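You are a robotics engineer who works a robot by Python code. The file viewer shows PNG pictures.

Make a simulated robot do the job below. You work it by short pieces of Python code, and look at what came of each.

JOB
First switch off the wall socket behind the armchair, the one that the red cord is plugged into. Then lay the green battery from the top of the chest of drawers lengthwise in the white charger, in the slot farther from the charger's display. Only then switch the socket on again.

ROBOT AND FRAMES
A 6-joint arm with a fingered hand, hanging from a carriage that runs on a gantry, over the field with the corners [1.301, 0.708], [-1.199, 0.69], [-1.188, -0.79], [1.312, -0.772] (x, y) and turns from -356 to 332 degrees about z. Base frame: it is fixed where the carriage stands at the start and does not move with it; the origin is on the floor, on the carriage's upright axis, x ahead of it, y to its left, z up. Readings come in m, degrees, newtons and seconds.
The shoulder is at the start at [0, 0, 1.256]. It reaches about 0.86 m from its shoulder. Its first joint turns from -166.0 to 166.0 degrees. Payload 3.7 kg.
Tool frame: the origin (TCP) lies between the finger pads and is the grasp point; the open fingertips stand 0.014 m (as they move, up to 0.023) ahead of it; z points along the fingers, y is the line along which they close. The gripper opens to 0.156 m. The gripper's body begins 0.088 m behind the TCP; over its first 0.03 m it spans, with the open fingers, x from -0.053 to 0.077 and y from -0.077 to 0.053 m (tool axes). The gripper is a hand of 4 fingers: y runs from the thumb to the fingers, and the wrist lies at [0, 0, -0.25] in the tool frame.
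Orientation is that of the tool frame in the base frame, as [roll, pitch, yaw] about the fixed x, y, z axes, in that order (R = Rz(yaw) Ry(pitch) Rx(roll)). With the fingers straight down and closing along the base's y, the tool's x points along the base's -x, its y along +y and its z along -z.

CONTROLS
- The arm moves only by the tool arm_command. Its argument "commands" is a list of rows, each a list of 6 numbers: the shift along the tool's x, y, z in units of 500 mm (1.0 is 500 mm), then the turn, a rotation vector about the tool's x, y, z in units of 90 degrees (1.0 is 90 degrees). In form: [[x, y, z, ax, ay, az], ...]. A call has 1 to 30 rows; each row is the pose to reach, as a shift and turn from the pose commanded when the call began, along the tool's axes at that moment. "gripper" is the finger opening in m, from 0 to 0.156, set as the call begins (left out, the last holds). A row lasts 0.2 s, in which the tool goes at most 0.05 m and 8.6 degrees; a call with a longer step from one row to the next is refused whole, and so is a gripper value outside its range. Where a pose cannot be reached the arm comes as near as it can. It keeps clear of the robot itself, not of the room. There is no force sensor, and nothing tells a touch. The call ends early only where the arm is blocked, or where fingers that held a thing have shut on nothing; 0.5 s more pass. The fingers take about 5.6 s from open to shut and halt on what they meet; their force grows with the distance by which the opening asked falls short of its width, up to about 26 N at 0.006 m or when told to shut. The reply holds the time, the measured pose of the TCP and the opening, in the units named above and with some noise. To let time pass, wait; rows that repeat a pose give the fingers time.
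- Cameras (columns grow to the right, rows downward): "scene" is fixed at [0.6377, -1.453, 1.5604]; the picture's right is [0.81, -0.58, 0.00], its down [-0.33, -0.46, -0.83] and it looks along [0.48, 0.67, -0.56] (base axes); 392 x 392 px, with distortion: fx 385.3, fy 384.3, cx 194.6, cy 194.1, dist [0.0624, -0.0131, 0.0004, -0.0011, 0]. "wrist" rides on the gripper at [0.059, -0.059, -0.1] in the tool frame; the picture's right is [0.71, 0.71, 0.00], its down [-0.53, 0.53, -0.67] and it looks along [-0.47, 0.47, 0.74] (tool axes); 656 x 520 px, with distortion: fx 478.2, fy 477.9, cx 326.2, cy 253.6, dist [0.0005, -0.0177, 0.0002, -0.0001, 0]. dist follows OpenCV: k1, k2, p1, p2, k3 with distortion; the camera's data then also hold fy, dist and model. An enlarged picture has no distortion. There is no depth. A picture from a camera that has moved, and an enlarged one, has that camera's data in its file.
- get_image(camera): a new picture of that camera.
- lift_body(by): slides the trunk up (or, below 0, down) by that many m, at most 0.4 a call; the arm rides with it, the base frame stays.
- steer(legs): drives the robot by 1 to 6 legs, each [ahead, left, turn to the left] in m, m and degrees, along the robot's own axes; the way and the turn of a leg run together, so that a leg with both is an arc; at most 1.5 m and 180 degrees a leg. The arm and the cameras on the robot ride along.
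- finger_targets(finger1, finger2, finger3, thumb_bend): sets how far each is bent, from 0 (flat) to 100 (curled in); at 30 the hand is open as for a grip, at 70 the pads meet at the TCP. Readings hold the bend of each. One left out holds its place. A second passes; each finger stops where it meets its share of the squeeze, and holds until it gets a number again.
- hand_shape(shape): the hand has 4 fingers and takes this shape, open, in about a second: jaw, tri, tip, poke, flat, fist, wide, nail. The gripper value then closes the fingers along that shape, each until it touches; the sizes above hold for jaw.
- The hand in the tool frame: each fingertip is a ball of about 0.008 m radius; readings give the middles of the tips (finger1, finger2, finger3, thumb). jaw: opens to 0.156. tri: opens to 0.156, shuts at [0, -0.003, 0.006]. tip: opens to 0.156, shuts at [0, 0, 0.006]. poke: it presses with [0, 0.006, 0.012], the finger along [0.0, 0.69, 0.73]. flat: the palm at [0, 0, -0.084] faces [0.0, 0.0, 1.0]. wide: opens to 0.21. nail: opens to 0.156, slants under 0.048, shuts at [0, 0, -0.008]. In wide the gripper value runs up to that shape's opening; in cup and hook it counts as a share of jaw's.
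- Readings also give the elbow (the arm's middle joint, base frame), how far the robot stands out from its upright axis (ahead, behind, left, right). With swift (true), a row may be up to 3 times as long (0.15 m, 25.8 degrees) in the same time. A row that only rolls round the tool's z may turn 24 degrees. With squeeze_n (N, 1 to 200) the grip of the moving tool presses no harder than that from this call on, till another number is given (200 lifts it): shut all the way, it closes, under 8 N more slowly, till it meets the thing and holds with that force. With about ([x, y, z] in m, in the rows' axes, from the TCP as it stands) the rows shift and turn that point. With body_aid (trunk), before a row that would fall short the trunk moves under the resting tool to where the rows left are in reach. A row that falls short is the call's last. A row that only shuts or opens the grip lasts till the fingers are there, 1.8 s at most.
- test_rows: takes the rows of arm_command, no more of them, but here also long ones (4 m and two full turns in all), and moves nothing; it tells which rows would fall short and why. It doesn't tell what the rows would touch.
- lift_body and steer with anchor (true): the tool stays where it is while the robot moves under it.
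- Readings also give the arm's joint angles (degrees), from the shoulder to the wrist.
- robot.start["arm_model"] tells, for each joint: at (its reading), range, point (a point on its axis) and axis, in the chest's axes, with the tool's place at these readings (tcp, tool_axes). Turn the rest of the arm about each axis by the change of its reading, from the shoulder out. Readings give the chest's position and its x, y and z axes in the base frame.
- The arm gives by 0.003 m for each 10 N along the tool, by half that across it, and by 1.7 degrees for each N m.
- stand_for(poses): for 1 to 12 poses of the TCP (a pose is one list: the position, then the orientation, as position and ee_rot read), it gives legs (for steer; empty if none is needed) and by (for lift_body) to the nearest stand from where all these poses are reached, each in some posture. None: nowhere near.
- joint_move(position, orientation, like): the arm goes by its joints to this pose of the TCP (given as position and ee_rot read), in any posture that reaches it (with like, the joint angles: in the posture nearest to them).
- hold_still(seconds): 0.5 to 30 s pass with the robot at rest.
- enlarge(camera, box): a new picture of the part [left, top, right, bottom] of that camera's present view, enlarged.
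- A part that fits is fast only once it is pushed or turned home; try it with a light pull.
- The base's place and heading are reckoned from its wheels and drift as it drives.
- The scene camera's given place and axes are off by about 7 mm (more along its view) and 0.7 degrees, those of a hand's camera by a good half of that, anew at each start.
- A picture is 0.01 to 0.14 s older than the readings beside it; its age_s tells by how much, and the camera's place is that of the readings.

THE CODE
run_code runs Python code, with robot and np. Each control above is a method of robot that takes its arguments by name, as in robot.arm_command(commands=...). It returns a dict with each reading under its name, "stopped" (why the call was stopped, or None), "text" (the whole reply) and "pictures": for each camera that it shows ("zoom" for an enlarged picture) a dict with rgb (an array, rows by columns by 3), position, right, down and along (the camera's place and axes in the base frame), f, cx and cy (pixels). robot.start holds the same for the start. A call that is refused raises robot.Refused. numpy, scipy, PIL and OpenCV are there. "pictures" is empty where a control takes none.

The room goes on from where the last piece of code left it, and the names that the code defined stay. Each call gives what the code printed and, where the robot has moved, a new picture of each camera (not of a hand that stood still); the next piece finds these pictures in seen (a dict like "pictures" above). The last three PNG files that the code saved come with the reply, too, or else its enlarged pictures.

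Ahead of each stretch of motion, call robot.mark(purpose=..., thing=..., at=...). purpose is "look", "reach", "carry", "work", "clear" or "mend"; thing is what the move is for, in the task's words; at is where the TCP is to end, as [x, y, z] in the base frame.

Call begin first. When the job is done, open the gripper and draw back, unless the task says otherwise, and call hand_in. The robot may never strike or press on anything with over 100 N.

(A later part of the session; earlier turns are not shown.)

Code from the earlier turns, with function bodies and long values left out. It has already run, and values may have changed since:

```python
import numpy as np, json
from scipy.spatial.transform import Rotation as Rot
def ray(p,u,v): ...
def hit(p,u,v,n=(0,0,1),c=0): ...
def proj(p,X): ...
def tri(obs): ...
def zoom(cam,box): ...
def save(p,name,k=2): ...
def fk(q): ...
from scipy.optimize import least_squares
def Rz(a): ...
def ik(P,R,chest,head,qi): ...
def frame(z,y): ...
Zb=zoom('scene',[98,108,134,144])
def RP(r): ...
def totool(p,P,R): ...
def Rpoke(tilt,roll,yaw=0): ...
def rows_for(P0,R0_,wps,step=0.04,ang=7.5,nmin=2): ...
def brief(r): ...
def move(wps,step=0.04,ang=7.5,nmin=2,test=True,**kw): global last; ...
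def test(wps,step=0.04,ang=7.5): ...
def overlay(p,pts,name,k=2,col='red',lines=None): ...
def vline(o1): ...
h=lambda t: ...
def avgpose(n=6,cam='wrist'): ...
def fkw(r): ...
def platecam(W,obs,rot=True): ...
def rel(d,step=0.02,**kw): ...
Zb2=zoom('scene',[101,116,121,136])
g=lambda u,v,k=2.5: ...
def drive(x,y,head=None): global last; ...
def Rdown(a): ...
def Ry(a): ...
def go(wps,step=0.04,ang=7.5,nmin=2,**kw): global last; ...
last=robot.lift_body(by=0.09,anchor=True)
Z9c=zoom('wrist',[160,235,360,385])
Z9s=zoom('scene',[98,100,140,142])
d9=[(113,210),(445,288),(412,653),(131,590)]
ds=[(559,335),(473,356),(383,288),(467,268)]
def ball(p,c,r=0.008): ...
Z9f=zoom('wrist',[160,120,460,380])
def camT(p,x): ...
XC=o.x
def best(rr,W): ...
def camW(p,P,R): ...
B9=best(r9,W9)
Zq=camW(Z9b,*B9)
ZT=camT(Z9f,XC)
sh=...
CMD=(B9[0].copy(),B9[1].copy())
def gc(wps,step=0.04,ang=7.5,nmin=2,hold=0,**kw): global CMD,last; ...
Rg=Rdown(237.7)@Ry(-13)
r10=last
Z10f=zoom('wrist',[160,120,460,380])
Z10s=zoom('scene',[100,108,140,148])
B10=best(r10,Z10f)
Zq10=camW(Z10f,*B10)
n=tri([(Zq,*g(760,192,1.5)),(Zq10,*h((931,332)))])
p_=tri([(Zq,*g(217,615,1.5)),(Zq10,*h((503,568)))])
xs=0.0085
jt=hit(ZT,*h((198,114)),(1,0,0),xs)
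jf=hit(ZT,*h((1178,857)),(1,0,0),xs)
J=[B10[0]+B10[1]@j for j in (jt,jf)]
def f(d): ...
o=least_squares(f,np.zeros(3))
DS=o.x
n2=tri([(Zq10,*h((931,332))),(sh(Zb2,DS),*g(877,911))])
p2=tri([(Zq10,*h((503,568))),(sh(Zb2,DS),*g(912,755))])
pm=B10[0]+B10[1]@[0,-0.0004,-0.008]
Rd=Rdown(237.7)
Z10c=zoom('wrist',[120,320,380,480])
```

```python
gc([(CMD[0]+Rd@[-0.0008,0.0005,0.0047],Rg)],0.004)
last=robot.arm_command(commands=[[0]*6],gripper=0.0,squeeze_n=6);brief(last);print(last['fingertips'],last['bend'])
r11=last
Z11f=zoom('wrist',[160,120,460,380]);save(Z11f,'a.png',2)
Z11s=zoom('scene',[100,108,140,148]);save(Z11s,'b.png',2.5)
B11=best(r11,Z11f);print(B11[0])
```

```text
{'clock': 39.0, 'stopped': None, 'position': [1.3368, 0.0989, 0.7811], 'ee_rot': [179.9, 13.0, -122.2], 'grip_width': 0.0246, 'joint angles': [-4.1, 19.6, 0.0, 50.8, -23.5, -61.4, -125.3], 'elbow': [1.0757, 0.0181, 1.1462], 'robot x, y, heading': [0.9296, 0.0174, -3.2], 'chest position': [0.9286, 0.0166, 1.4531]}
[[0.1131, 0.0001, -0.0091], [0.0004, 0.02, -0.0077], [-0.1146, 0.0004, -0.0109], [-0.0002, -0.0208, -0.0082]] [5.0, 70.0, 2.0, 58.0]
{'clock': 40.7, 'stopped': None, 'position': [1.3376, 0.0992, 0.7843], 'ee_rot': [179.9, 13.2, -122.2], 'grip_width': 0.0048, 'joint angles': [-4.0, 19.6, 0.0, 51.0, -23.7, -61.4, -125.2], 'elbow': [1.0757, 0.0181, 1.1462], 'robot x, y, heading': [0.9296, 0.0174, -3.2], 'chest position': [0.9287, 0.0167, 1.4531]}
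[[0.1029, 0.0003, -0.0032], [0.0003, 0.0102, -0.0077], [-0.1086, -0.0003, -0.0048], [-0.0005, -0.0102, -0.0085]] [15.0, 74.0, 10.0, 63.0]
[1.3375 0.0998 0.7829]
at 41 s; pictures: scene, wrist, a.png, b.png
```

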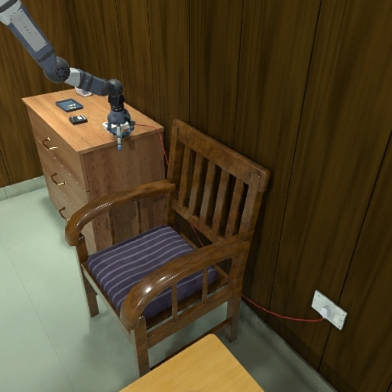

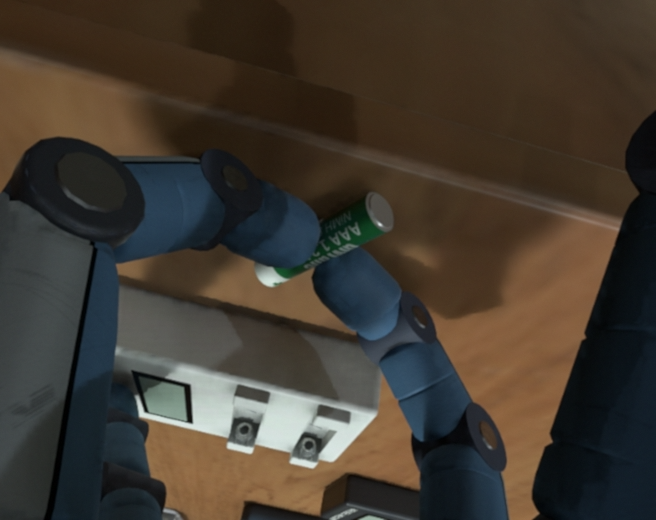

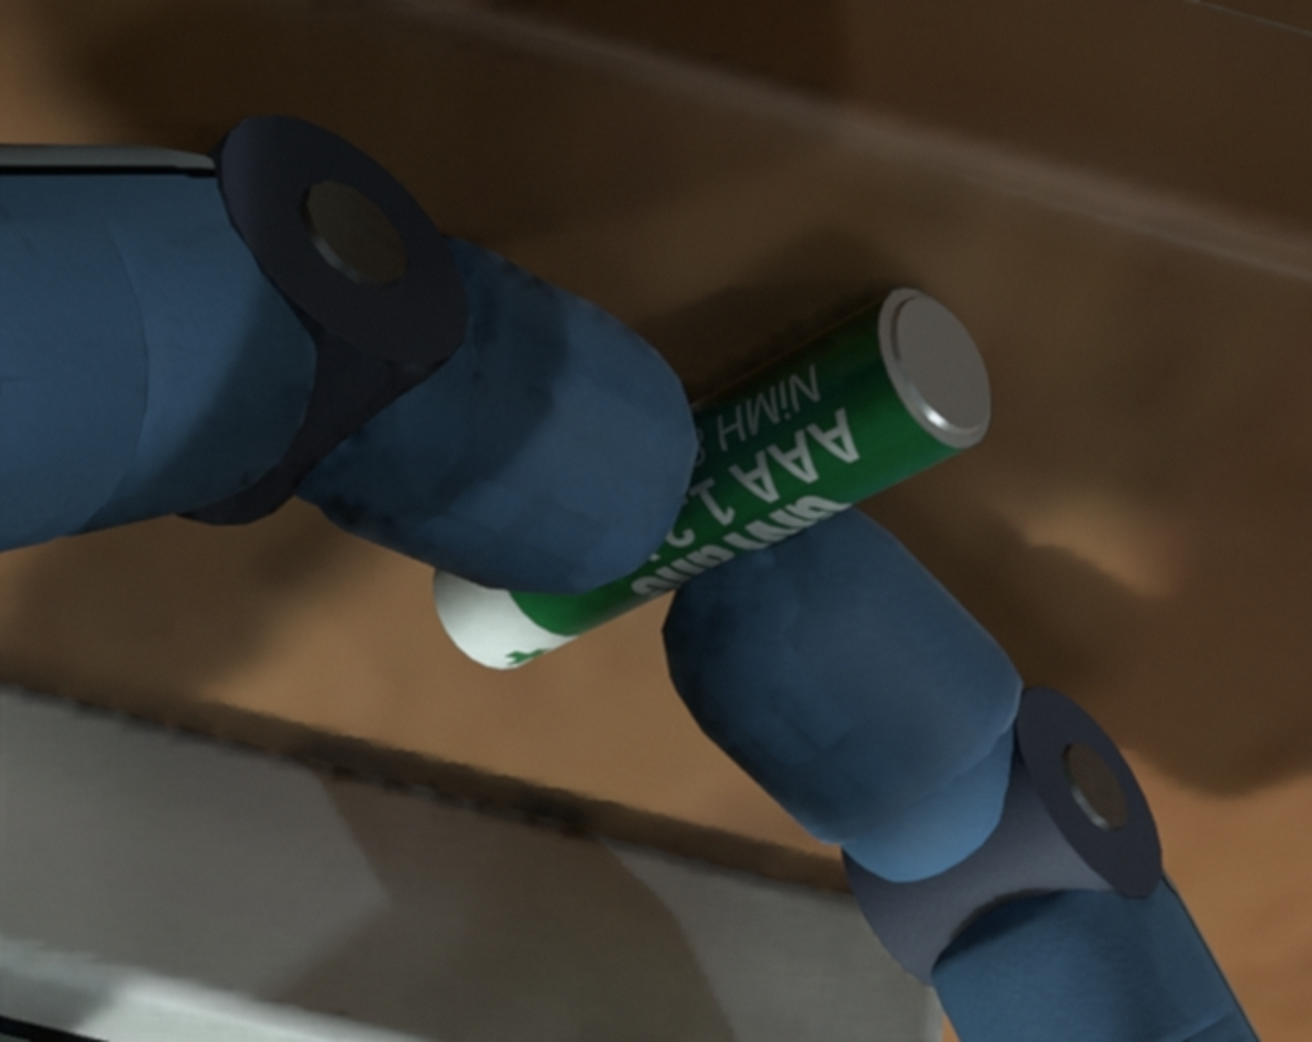

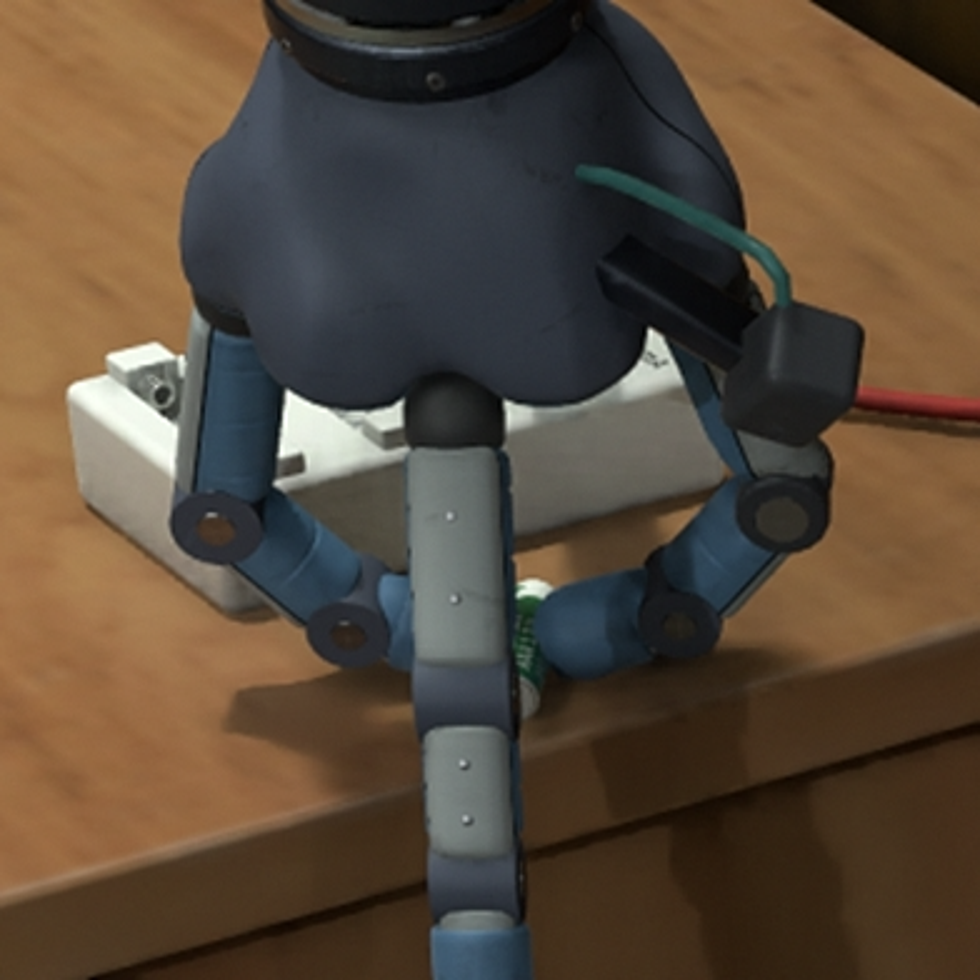

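```python
robot.mark(purpose='carry',thing='green battery',at=[1.316,0.186,0.807])
gc([(CMD[0]+[0,0,0.05],Rg)],0.008)
r12=last
Z12f=zoom('wrist',[160,120,460,380]);save(Z12f,'a.png',2)
Z12s=zoom('scene',[100,100,140,140]);save(Z12s,'b.png',2.5)
B12=best(r12,Z12f);print(B12[0],CMD[0])
```

```text
{'clock': 42.7, 'stopped': None, 'position': [1.3357, 0.0976, 0.8314], 'ee_rot': [180.0, 13.0, -122.3], 'grip_width': 0.0048, 'joint angles': [-1.1, 17.4, 0.0, 65.7, -40.8, -72.5, -109.7], 'elbow': [1.0634, 0.0121, 1.1416], 'robot x, y, heading': [0.9296, 0.0174, -3.2], 'chest position': [0.9286, 0.0166, 1.4531]}
[[0.097, 0.0001, 0.0018], [0.0003, 0.0102, -0.0077], [-0.1003, 0.0, 0.0004], [-0.0005, -0.0102, -0.0085]] [20.0, 74.0, 17.0, 63.0]
[1.3363 0.0979 0.8311] [1.336  0.1001 0.8323]
at 43 s; pictures: scene, wrist, a.png, b.png
```

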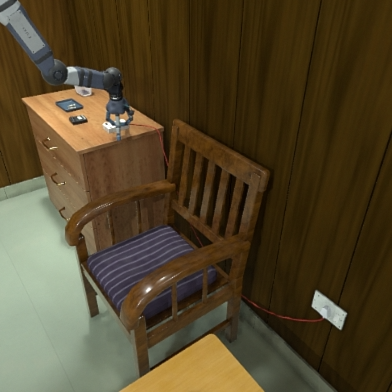

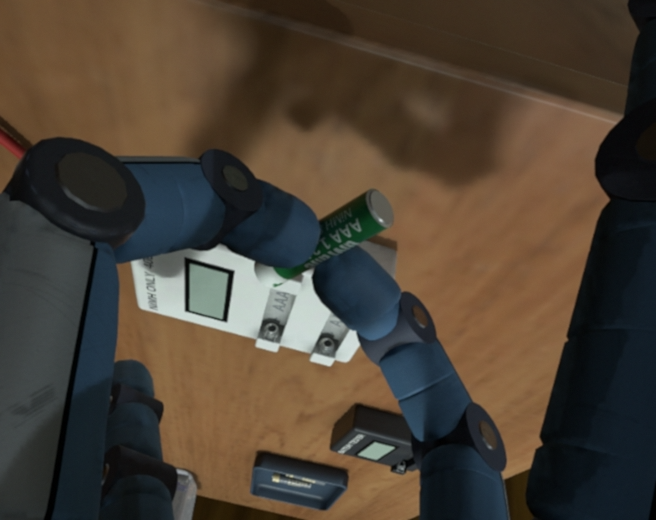

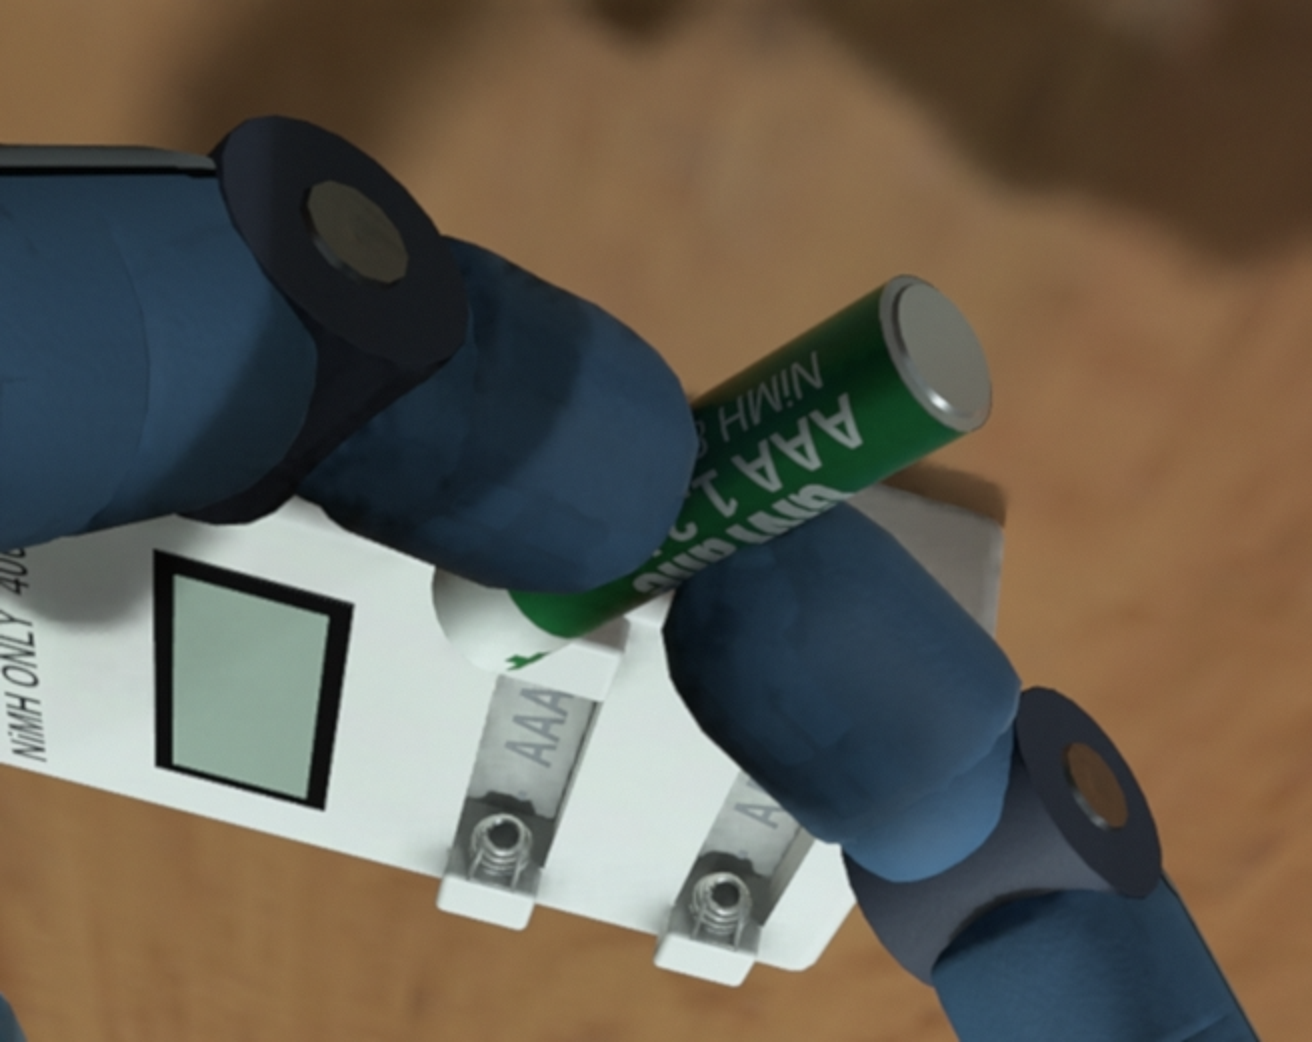

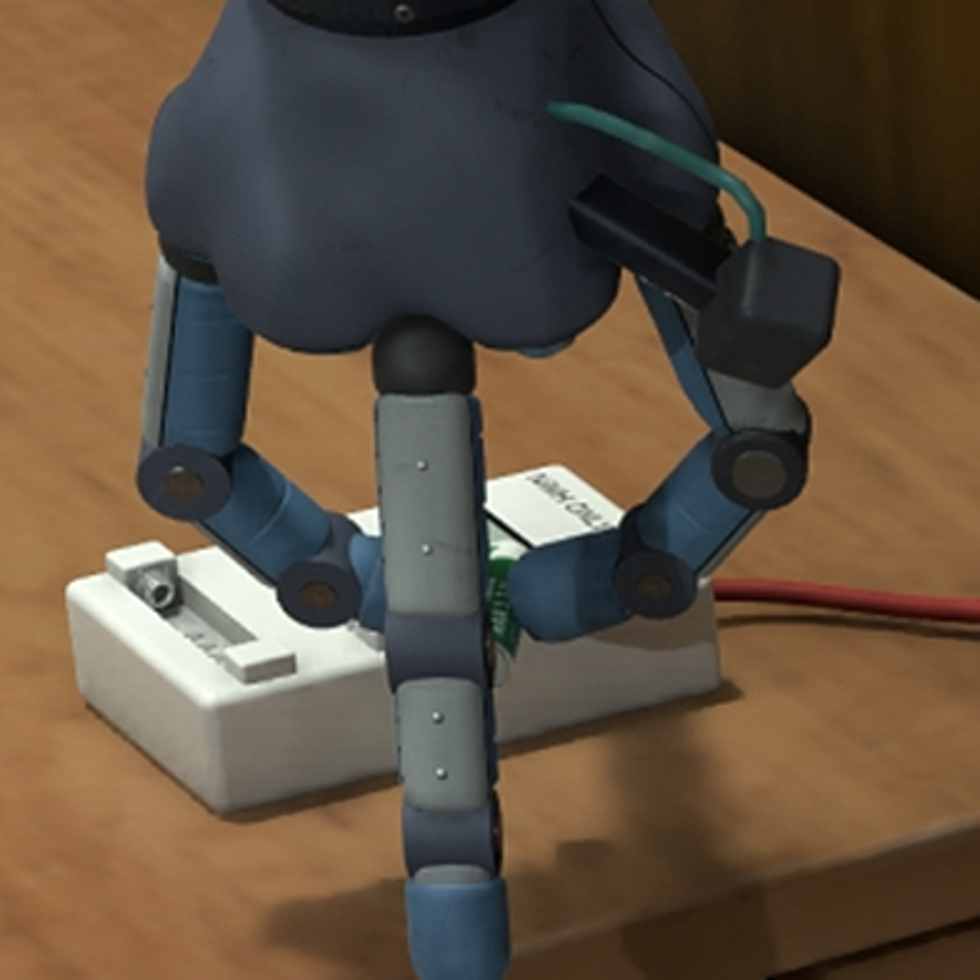

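```python
ch=np.array(last['chest position'])
P0=CMD[0];P1=np.array([1.316,0.186,0.828])
N=20;poses=[]
w=np.ones(N);w[0]=w[-1]=0.5;ts=np.cumsum(w)/w.sum()
for t in ts:
    az=237.7+(90-237.7)*t;tl=13*max(0,1-t/0.4)
    p=P0+(P1-P0)*t+np.array([0,0,0.014*np.sin(np.pi*t)])
    poses.append((p,Rdown(az)@Ry(-tl)))
q=np.array(last['joint angles'])
for p,Rr in poses:
    q,e,pts=ik(p,Rr,ch,-3.2,q);print(q.round(0),round(e,4),p+Rr@[0.09,0,0.013],p+Rr@[-0.09,0,0.013])
def torows(poses):
    P,R=CMD
    return [[float(v) for v in np.r_[R.T@(p-P)/0.5,Rot.from_matrix(R.T@Rr).as_rotvec(degrees=True)/90]] for p,Rr in poses]
rows=torows(poses);print(robot.test_rows(commands=rows)['text'])
```

```text
[  -3.   17.    0.   68.  -38.  -74. -107.] 0.0 [1.2851 0.0336 0.8017] [1.389  0.1756 0.8396]
[  -6.   16.    0.   70.  -31.  -76. -102.] 0.0 [1.2746 0.0449 0.8063] [1.3975 0.1723 0.8389]
[-10.  15.   0.  71. -23. -78. -99.] 0.0 [1.2651 0.0576 0.8109] [1.4048 0.1678 0.8382]
[-13.  16.   0.  72. -15. -80. -96.] 0.0 [1.2567 0.0714 0.8153] [1.4107 0.1621 0.8373]
[-16.  16.   0.  71.  -7. -82. -93.] 0.0 [1.2497 0.0863 0.8195] [1.415  0.1556 0.8361]
[-18.  18.   0.  69.   0. -83. -90.] 0.0 [1.2442 0.102  0.8235] [1.4178 0.1484 0.8348]
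[-20.  19.   0.  67.   3. -85. -84.] 0.0 [1.2403 0.1183 0.8272] [1.4188 0.1408 0.8331]
[-20.  21.   0.  65.   1. -86. -74.] 0.0 [1.2382 0.135  0.8306] [1.4181 0.1331 0.8311]
[-20.  21.   0.  65.   0. -86. -65.] 0.0 [1.238  0.1517 0.8312] [1.4161 0.1254 0.8312]
[-21.  21.   0.  65.   0. -86. -56.] 0.0 [1.2396 0.1681 0.8311] [1.4125 0.118  0.8311]
[-21.  21.   0.  64.   0. -86. -48.] 0.0 [1.2427 0.1841 0.8307] [1.4072 0.1111 0.8307]
[-22.  21.   0.  64.   0. -85. -39.] 0.0 [1.2473 0.1994 0.8299] [1.4005 0.1048 0.8299]
[-23.  21.   0.  64.   0. -85. -31.] 0.0 [1.2534 0.2138 0.8288] [1.3923 0.0994 0.8288]
[-23.  22.   0.  63.   0. -85. -23.] 0.0 [1.2607 0.2272 0.8273] [1.3829 0.0951 0.8273]
[-24.  22.   0.  62.   0. -84. -14.] 0.0 [1.2691 0.2394 0.8255] [1.3723 0.0919 0.8255]
[-25.  22.   0.  61.   0. -83.  -6.] 0.0 [1.2785 0.2502 0.8234] [1.3608 0.0901 0.8234]
[-25.  22.   0.  60.   0. -83.   3.] 0.0 [1.2887 0.2596 0.8212] [1.3486 0.0898 0.8212]
[-26.  23.   0.  59.   0. -82.  11.] 0.0 [1.2994 0.2674 0.8188] [1.3358 0.0911 0.8188]
[-27.  23.   0.  58.   0. -81.  19.] 0.0 [1.3104 0.2735 0.8163] [1.3226 0.0939 0.8163]
[-27.  23.   0.  58.   0. -81.  24.] 0.0 [1.316 0.276 0.815] [1.316 0.096 0.815]
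every row is in reach
fingertips at the last pose, as now bent (base frame): [[1.315, 0.281, 0.826], [1.325, 0.184, 0.836], [1.316, 0.084, 0.828], [1.305, 0.184, 0.836]]
at 43 s; pictures: scene, wrist
```

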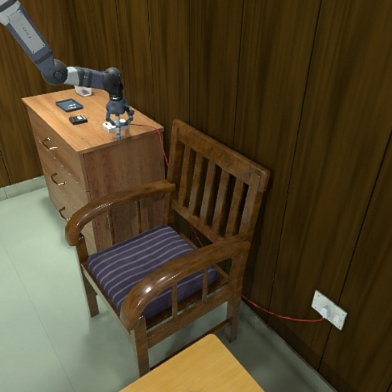

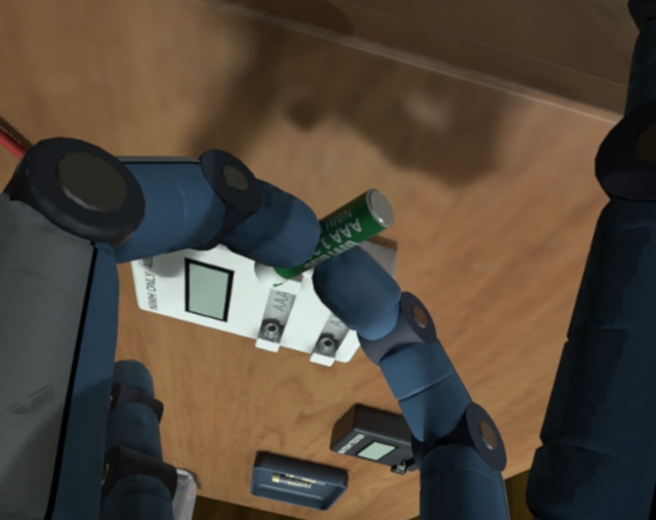

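```python
d10=[(68,321),(364,392),(375,598),(132,541)];d12=[(153,549),(354,603),(325,810),(156,767)]
A9,A10,A12=camW(Z9c,*B9),camW(Z10c,*B10),camW(Z12f,*B12)
for a,b,c,d in zip(d9,d10,ds,d12):
    X,e=tri([(A9,*h(a)),(A10,*h(b)),(sh(Zb,DS),*h(c))]);print(X,e,hit(A9,*h(a),c=0.806),hit(A12,*h(d),c=0.806))
X,e=tri([(A9,*h((1074,760))),(A10,*h((950,700))),(sh(Zb2,DS),*g(314,413))]);print('spring',X,e,hit(A12,*h((725,895)),c=X[2]))
print([hit(sh(Zb2,DS),*g(*p),c=0.8092) for p in [(429,502),(508,483),(254,373),(334,355),(544,510),(224,348)]])
print([hit(sh(Z12s,DS),*g(*p),c=0.8092) for p in [(295,655),(106,554)]])
```

```text
[1.3854 0.166  0.8051] [0.0001 0.0004 0.0005] [1.3851 0.1649 0.806 ] [1.3833 0.1618 0.806 ]
[1.3645 0.1661 0.8052] [0.0001 0.0003 0.0003] [1.3643 0.165  0.806 ] [1.3626 0.1623 0.806 ]
[1.3642 0.2102 0.8058] [0.0003 0.0001 0.0003] [1.3641 0.2103 0.806 ] [1.3637 0.2072 0.806 ]
[1.385  0.2103 0.8056] [0.0003 0.0002 0.0005] [1.3848 0.2102 0.806 ] [1.3842 0.2069 0.806 ]
spring [1.3151 0.2069 0.8045] [0.0003 0.0002 0.0001] [1.3144 0.2066 0.8045]
[array([1.311 , 0.1649, 0.8092]), array([1.321 , 0.1644, 0.8092]), array([1.3102, 0.2115, 0.8092]), array([1.3203, 0.2108, 0.8092]), array([1.3211, 0.1549, 0.8092]), array([1.3104, 0.2205, 0.8092])]
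[array([1.3187, 0.1536, 0.8092]), array([1.3095, 0.2187, 0.8092])]
at 43 s; pictures: none, as the robot has not moved
```

```python
P1=np.array([1.314,0.186,0.826]);poses=[]
for t in ts:
    az=237.7+(89-237.7)*t;tl=13*max(0,1-t/0.4)
    poses.append((P0+(P1-P0)*t+np.array([0,0,0.015*np.sin(np.pi*t)]),Rdown(az)@Ry(-tl)))
last=robot.arm_command(commands=torows(poses));CMD=poses[-1];brief(last);print(last['fingertips'],last['bend'])
r13=last
Z13f=zoom('wrist',[190,90,490,350]);save(Z13f,'a.png',2)
Z13s=zoom('scene',[96,106,128,138]);save(Z13s,'b.png',2.5)
B13=best(r13,Z13f);print(B13[0],CMD[0])
```

```text
{'clock': 47.2, 'stopped': None, 'position': [1.3134, 0.1834, 0.826], 'ee_rot': [-179.9, 0.0, 88.7], 'grip_width': 0.0047, 'joint angles': [-26.4, 22.8, 0.0, 57.7, -1.0, -80.5, 25.3], 'elbow': [1.0789, 0.0788, 1.1539], 'robot x, y, heading': [0.9296, 0.0174, -3.2], 'chest position': [0.9286, 0.0166, 1.4531]}
[[0.097, 0.0001, 0.0018], [0.0003, 0.0102, -0.0077], [-0.1003, 0.0, 0.0004], [-0.0005, -0.0102, -0.0085]] [20.0, 74.0, 17.0, 63.0]
[1.3135 0.1834 0.8248] [1.314 0.186 0.826]
at 47 s; pictures: scene, wrist, a.png, b.png
```

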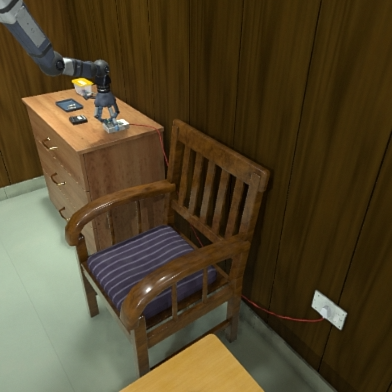

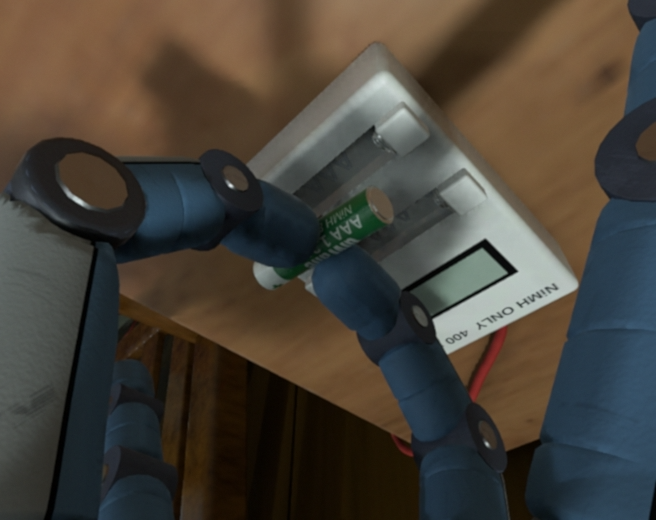

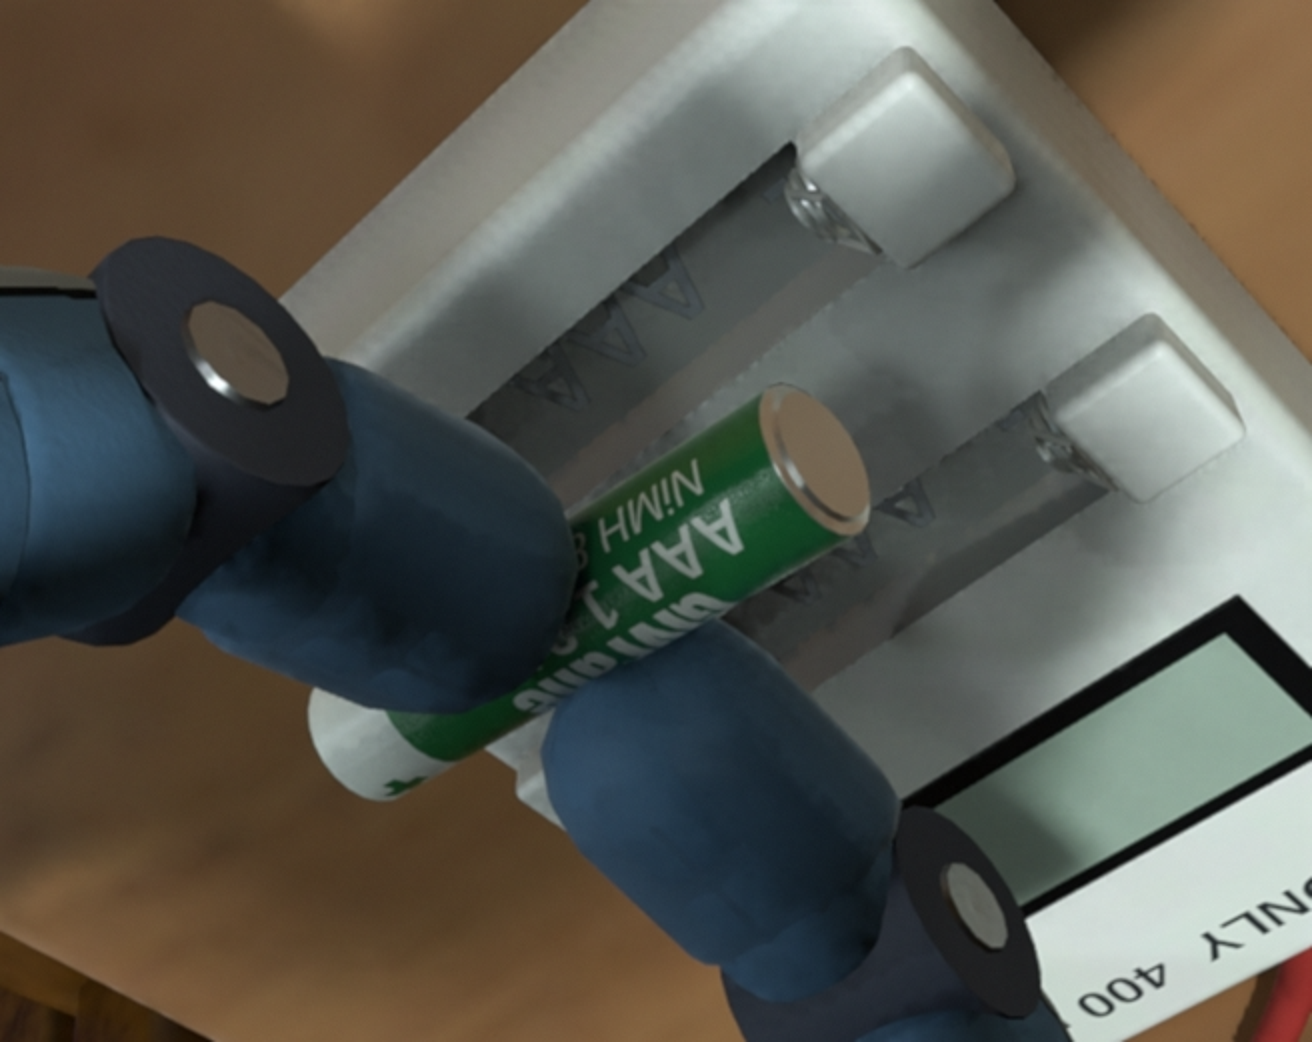

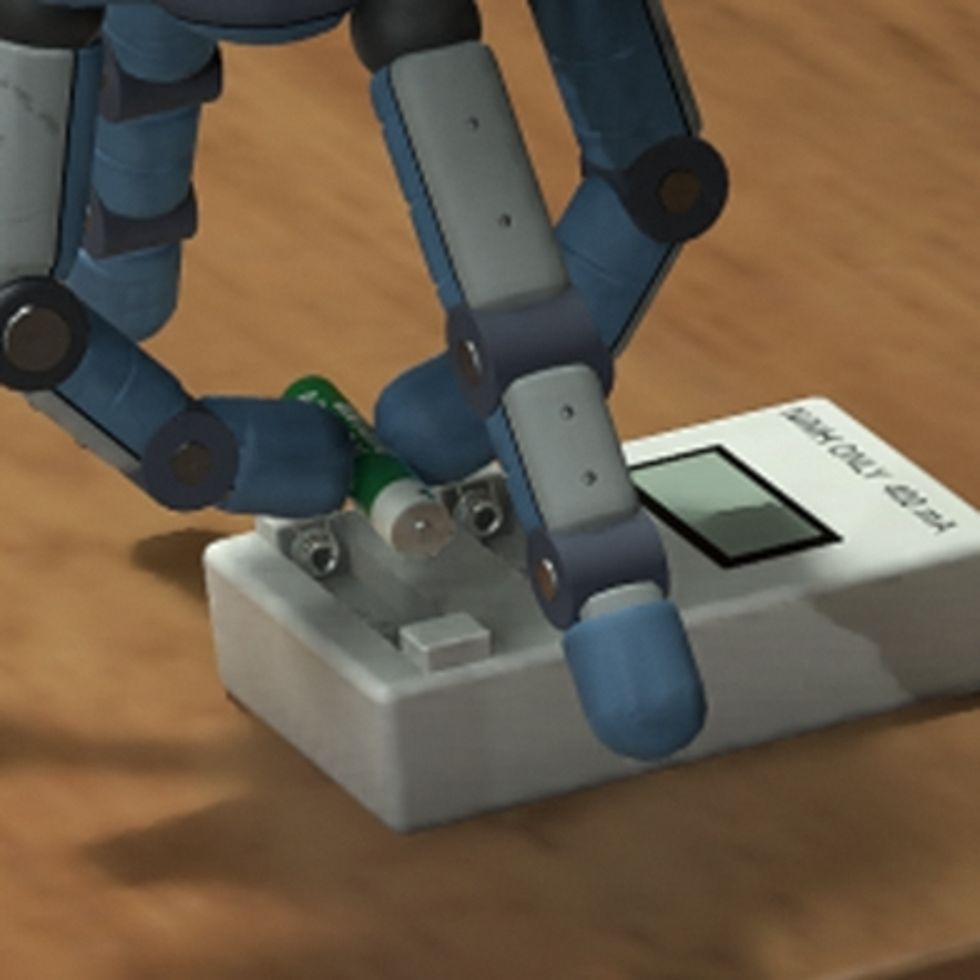

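```python
Z13g=zoom('wrist',[330,90,580,320]);save(Z13g,'a.png',2)
Z13t=zoom('scene',[102,116,116,130]);save(Z13t,'b.png',2.5)
```

```text
at 47 s; pictures: a.png, b.png
```

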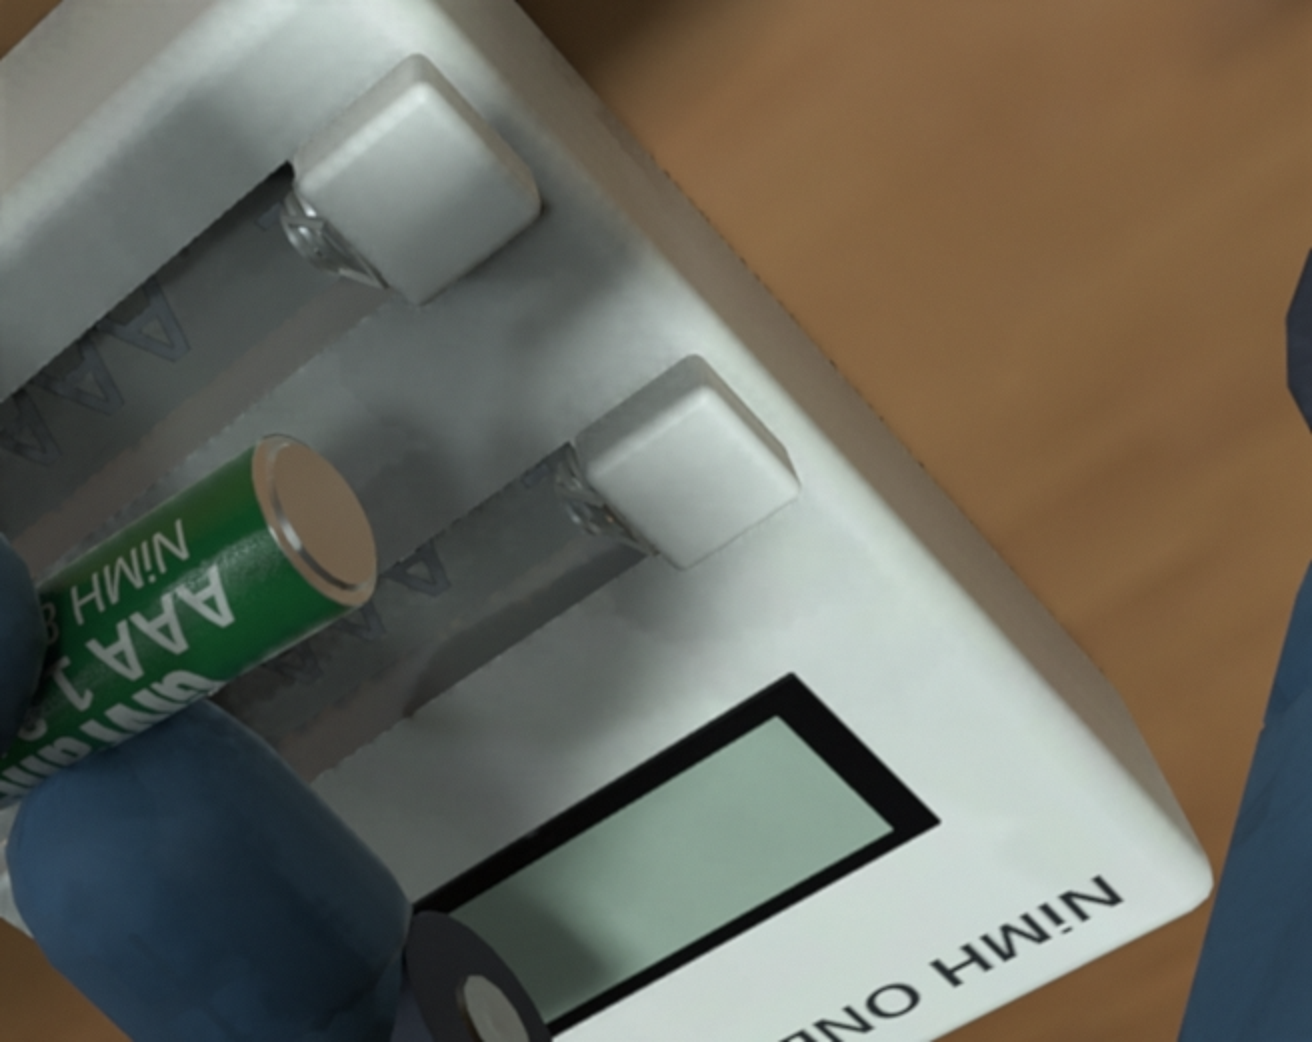

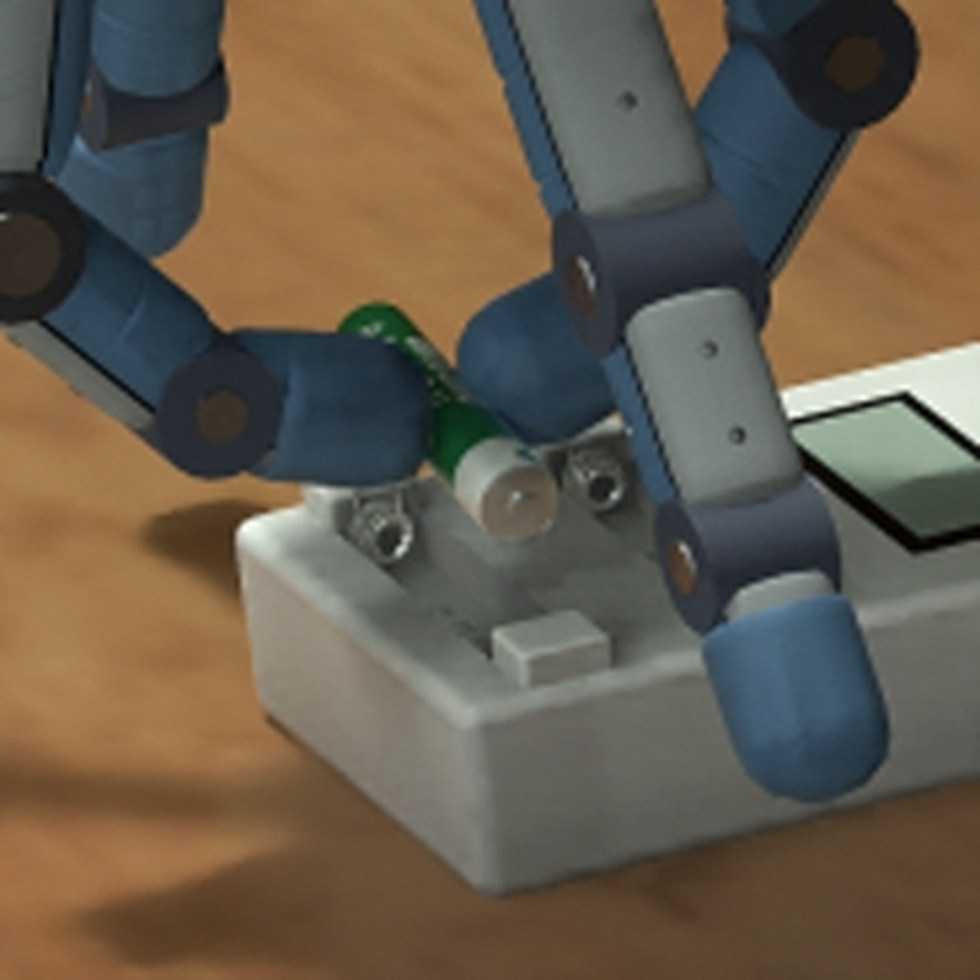

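```python
names=['x1','x2','dy','sy','sz','px','w','L','bl','bh','y0']
m0=np.array([0.049,0.0697,0.0222,0.019,-0.001,0.027,0.0055,0.0232,0.0095,0.004,0])
def mp(k,m):
    x1,x2,dy,sy,sz,px,w,L,bl,bh,y0=m
    if k[0]=='D': return np.array([[x2,y0-dy,3e-4],[x1,y0-dy,3e-4],[x1,y0+dy,3e-4],[x2,y0+dy,3e-4]][int(k[1])])
    if k[0]=='S': return np.array([int(k[1])*px,sy,sz])
    if k[0]=='E': return np.array([-w,L,0])
    i=int(k[0]);e=1 if k[1]=='s' else -1
    return np.array([i*px+(w if k[3]=='+' else -w),e*(L+(bl if k[2]=='o' else 0)),bh])
DD=lambda d:{f'D{i}':v for i,v in enumerate(d)}
V=[(A9,2,{**DD(d9),'1po+':(697,303),'1po-':(880,342),'1pi+':(682,391),'1pi-':(860,431),'1si+':(611,746),'1si-':(763,779),'1so+':(599,808),'1so-':(749,840),'0si+':(978,828),'0si-':(1127,860),'0so+':(959,887),'0so-':(1104,919),'S1':(706,677),'S0':(1074,760)}),
(A10,2,{**DD(d10),'1po+':(578,445),'1po-':(743,485),'1pi+':(573,499),'1pi-':(731,536),'0po+':(984,545),'0po-':(1148,585),'0pi+':(961,590),'0pi-':(1117,628),'1si+':(544,692),'1si-':(676,720),'1so+':(541,722),'1so-':(668,749),'0si+':(860,764),'0si-':(991,793),'0so+':(850,792),'0so-':(976,821),'S1':(631,624),'S0':(950,700)}),
(sh(Zb2,DS),2.5,{'0pi-':(429,502),'0pi+':(508,483),'0po-':(465,530),'0po+':(544,510),'0si-':(254,373),'0si+':(334,355),'0so-':(224,348),'0so+':(302,330),'S0':(314,413),'S1':(524,361),'D2':(671,301),'D3':(825,261),'D1':(841,423)}),
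(camW(Z13g,*B13),2,{'0si-':(295,186),'0so-':(422,80),'0so+':(545,205),'0si+':(419,306),'1si-':(584,469),'1so-':(707,385),'1so+':(804,490),'1si+':(683,572),'D2':(793,673),'D3':(942,821),'E':(289,160)}),
(sh(Z13s,DS),2.5,{'D3':(724,444),'D0':(844,540),'D1':(728,569),'S0':(322,559),'S1':(485,517),'0pi-':(401,629),'0pi+':(464,613),'0po+':(490,634),'0po-':(428,650)})]
O0=np.array([1.315,0.187,0.8055])
def inC(p,x): return totool(p,O0+x[:3],Rot.from_rotvec(x[3:]).as_matrix())
def vres(p,k,ob,x,m):
    return ((proj(inC(p,x),[mp(n,m) for n in ob])+.5)*k-.5-np.array(list(ob.values()))).ravel()/2
def f(z):
    m=z[:11];X=z[11:].reshape(-1,6);out=[]
    for (p,k,ob),x in zip(V,X): out+= [vres(p,k,ob,x,m),x[3:5]/0.006,x[:3]/0.01]
    out+=[(X[0,:3]-X[1,:3])/0.001,(X[0,:3]-X[2,:3])/0.001,(X[3,:3]-X[4,:3])/0.002,[(X[3,2]-X[0,2])/0.001]]
    return np.concatenate(out)
o=least_squares(f,np.r_[m0,np.zeros(30)],x_scale=0.001);M=o.x[:11];XV=o.x[11:].reshape(-1,6)
print(dict(zip(names,(M*1000).round(2))),np.sqrt(np.mean(o.fun**2)))
for x in XV: print(O0+x[:3],np.degrees(x[3:]))
cw=inC(camW(Z13f,*B13),XV[3]);cs=inC(sh(Z13t,DS),XV[4])
n=tri([(cw,*h((814,459))),(cs,*g(376,340))]);p_=tri([(cw,*h((367,735))),(cs,*g(518,503))])
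print(n,p_,np.linalg.norm(n[0]-p_[0]))
def circ(c,ax,r=0.00515):
    ax=ax/np.linalg.norm(ax);a=np.cross(ax,[0,0,1]);a/=np.linalg.norm(a);b=np.cross(ax,a);t=np.linspace(0,2*np.pi,40)[:,None];return c+r*(np.cos(t)*a+np.sin(t)*b)
def model_lines(m):
    Ls=[[mp(f'{i}{e}{c}',m) for c in ['i+','i-','o-','o+','i+']] for i in '01' for e in 'sp']
    Ls.append([mp(f'D{i}',m) for i in [0,1,2,3,0]]);w,L=m[6],m[7]
    Ls.append([(-w,-L,0),(w,-L,0),(w,L,0),(-w,L,0),(-w,-L,0)]);return Ls
ax=n[0]-p_[0]
Ls=model_lines(M)+[circ(n[0],ax),circ(p_[0],ax)]
overlay(cw,[],'a.png',2,lines=Ls);overlay(cs,[],'b.png',2.5,lines=Ls)
```

```text
{'x1': np.float64(48.91), 'x2': np.float64(69.54), 'dy': np.float64(22.53), 'sy': np.float64(19.94), 'sz': np.float64(-1.61), 'px': np.float64(27.58), 'w': np.float64(5.56), 'L': np.float64(23.01), 'bl': np.float64(9.32), 'bh': np.float64(4.01), 'y0': np.float64(-0.32)} 0.8121198927647842
[1.3152 0.1866 0.8064] [-0.0805  0.0847  0.2172]
[1.3153 0.1864 0.8063] [-0.1737  0.2342  0.2114]
[1.3151 0.1865 0.8058] [0.169  0.3892 0.7578]
[1.3132 0.1882 0.8071] [-0.0102 -0.3713 -1.1209]
[1.3145 0.1866 0.8049] [ 0.2052  0.1442 -1.2688]
(array([0.0003, 0.0172, 0.0251]), array([0.0001, 0.0001])) (array([-0.0005, -0.0237,  0.0194]), array([0.0001, 0.0001])) 0.04133814586072671
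at 47 s; pictures: a.png, b.png
```

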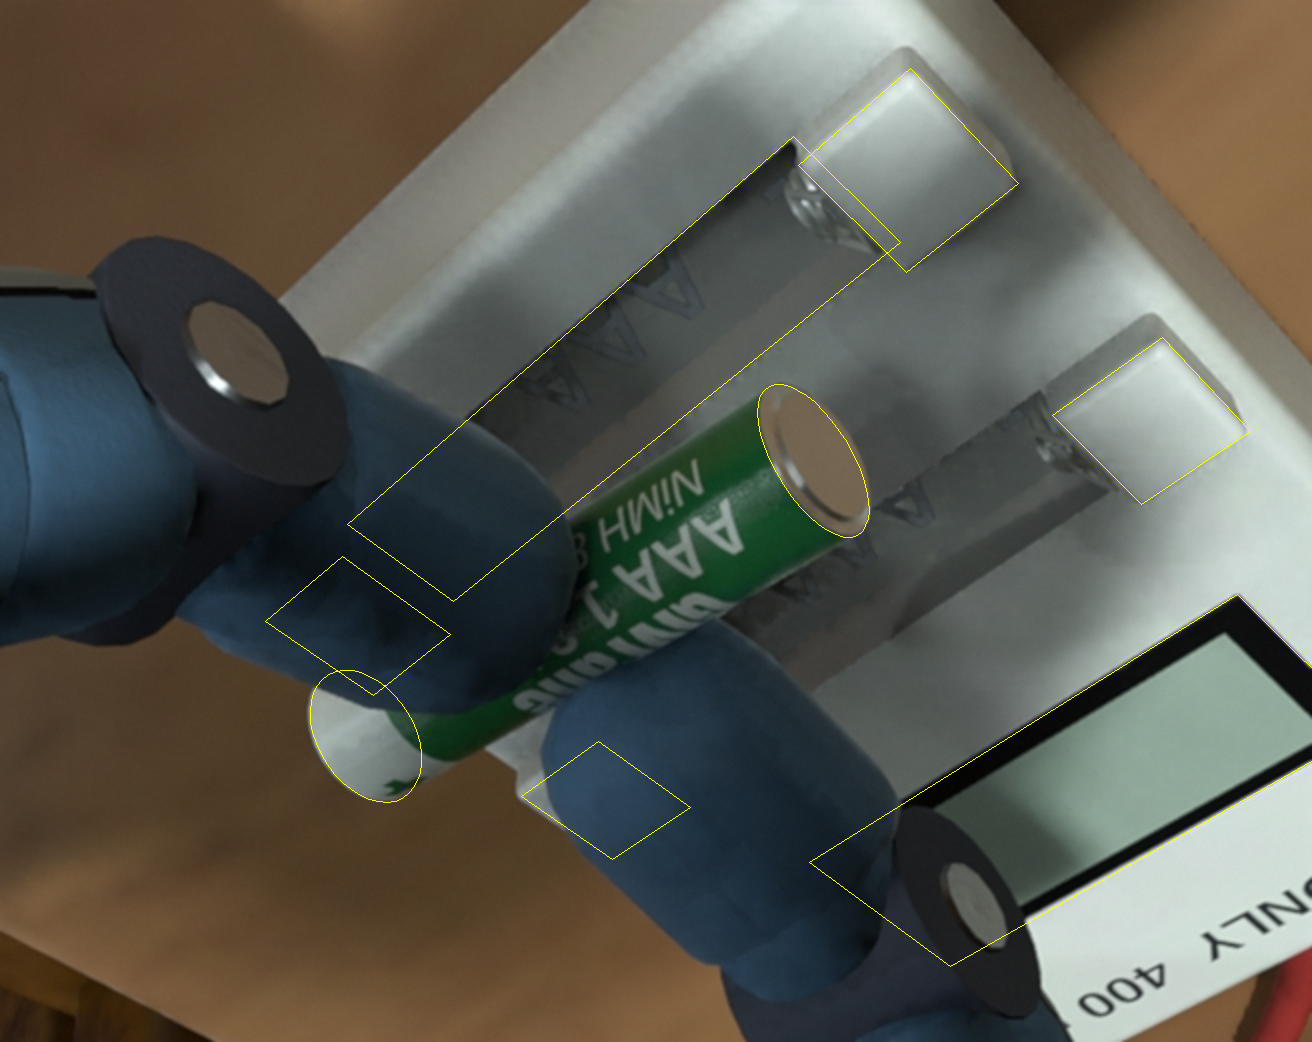

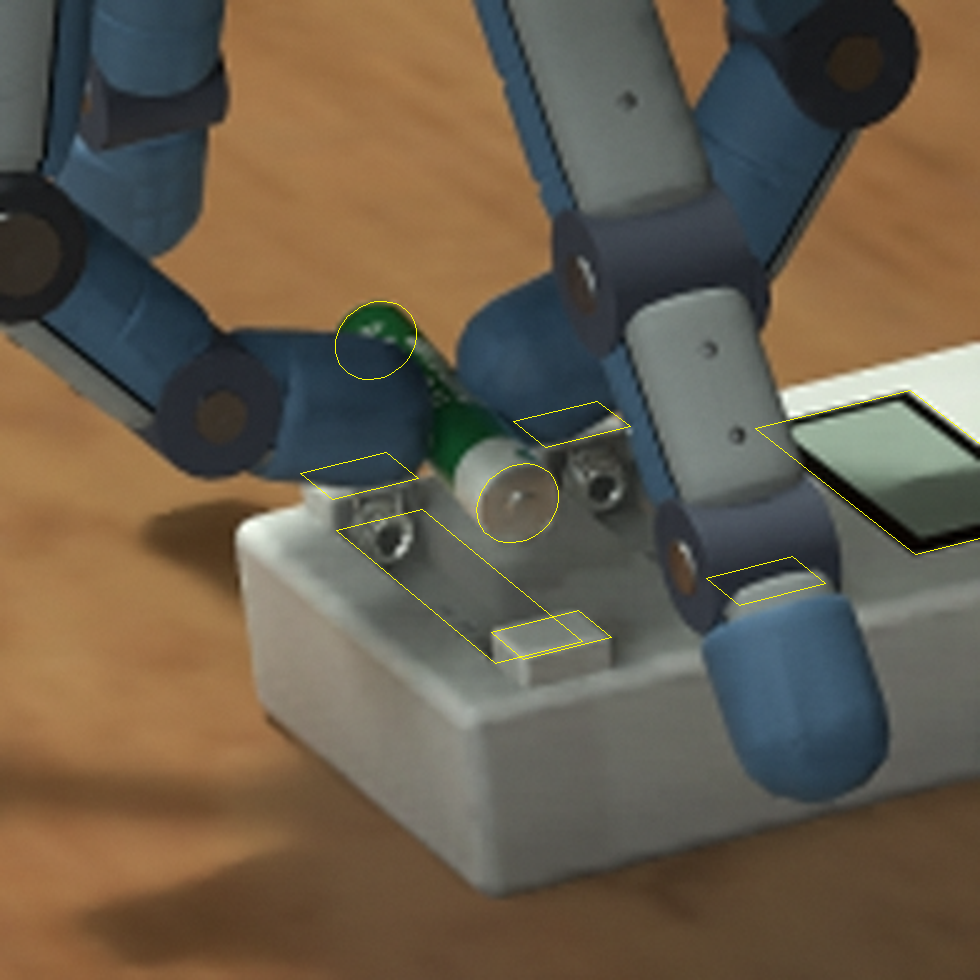

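```python
RC=Rz(-1.2)
Rpl=Rdown(90)
gc([(CMD[0]+RC@[0.0001,0.0032,-0.007],Rpl),(CMD[0]+RC@[0.0001,0.0032,-0.0135],Rpl)],0.005)
r14=last
Z14f=zoom('wrist',[230,130,580,420]);save(Z14f,'a.png',2)
Z14t=zoom('scene',[102,116,116,130]);save(Z14t,'b.png',2.5)
B14=best(r14,Z14f);print(B14[0],CMD[0])
```

```text
{'clock': 48.3, 'stopped': None, 'position': [1.3136, 0.1866, 0.8126], 'ee_rot': [-179.9, -0.1, 89.8], 'grip_width': 0.0047, 'joint angles': [-26.9, 24.2, 0.0, 52.5, -0.7, -76.7, 24.5], 'elbow': [1.0863, 0.0851, 1.1554], 'robot x, y, heading': [0.9296, 0.0174, -3.2], 'chest position': [0.9286, 0.0165, 1.4531]}
[[0.097, 0.0001, 0.0018], [0.0003, 0.0102, -0.0077], [-0.1003, 0.0, 0.0004], [-0.0005, -0.0102, -0.0085]] [20.0, 74.0, 17.0, 63.0]
[1.3134 0.1868 0.8127] [1.3142 0.1892 0.8125]
at 48 s; pictures: scene, wrist, a.png, b.png
```

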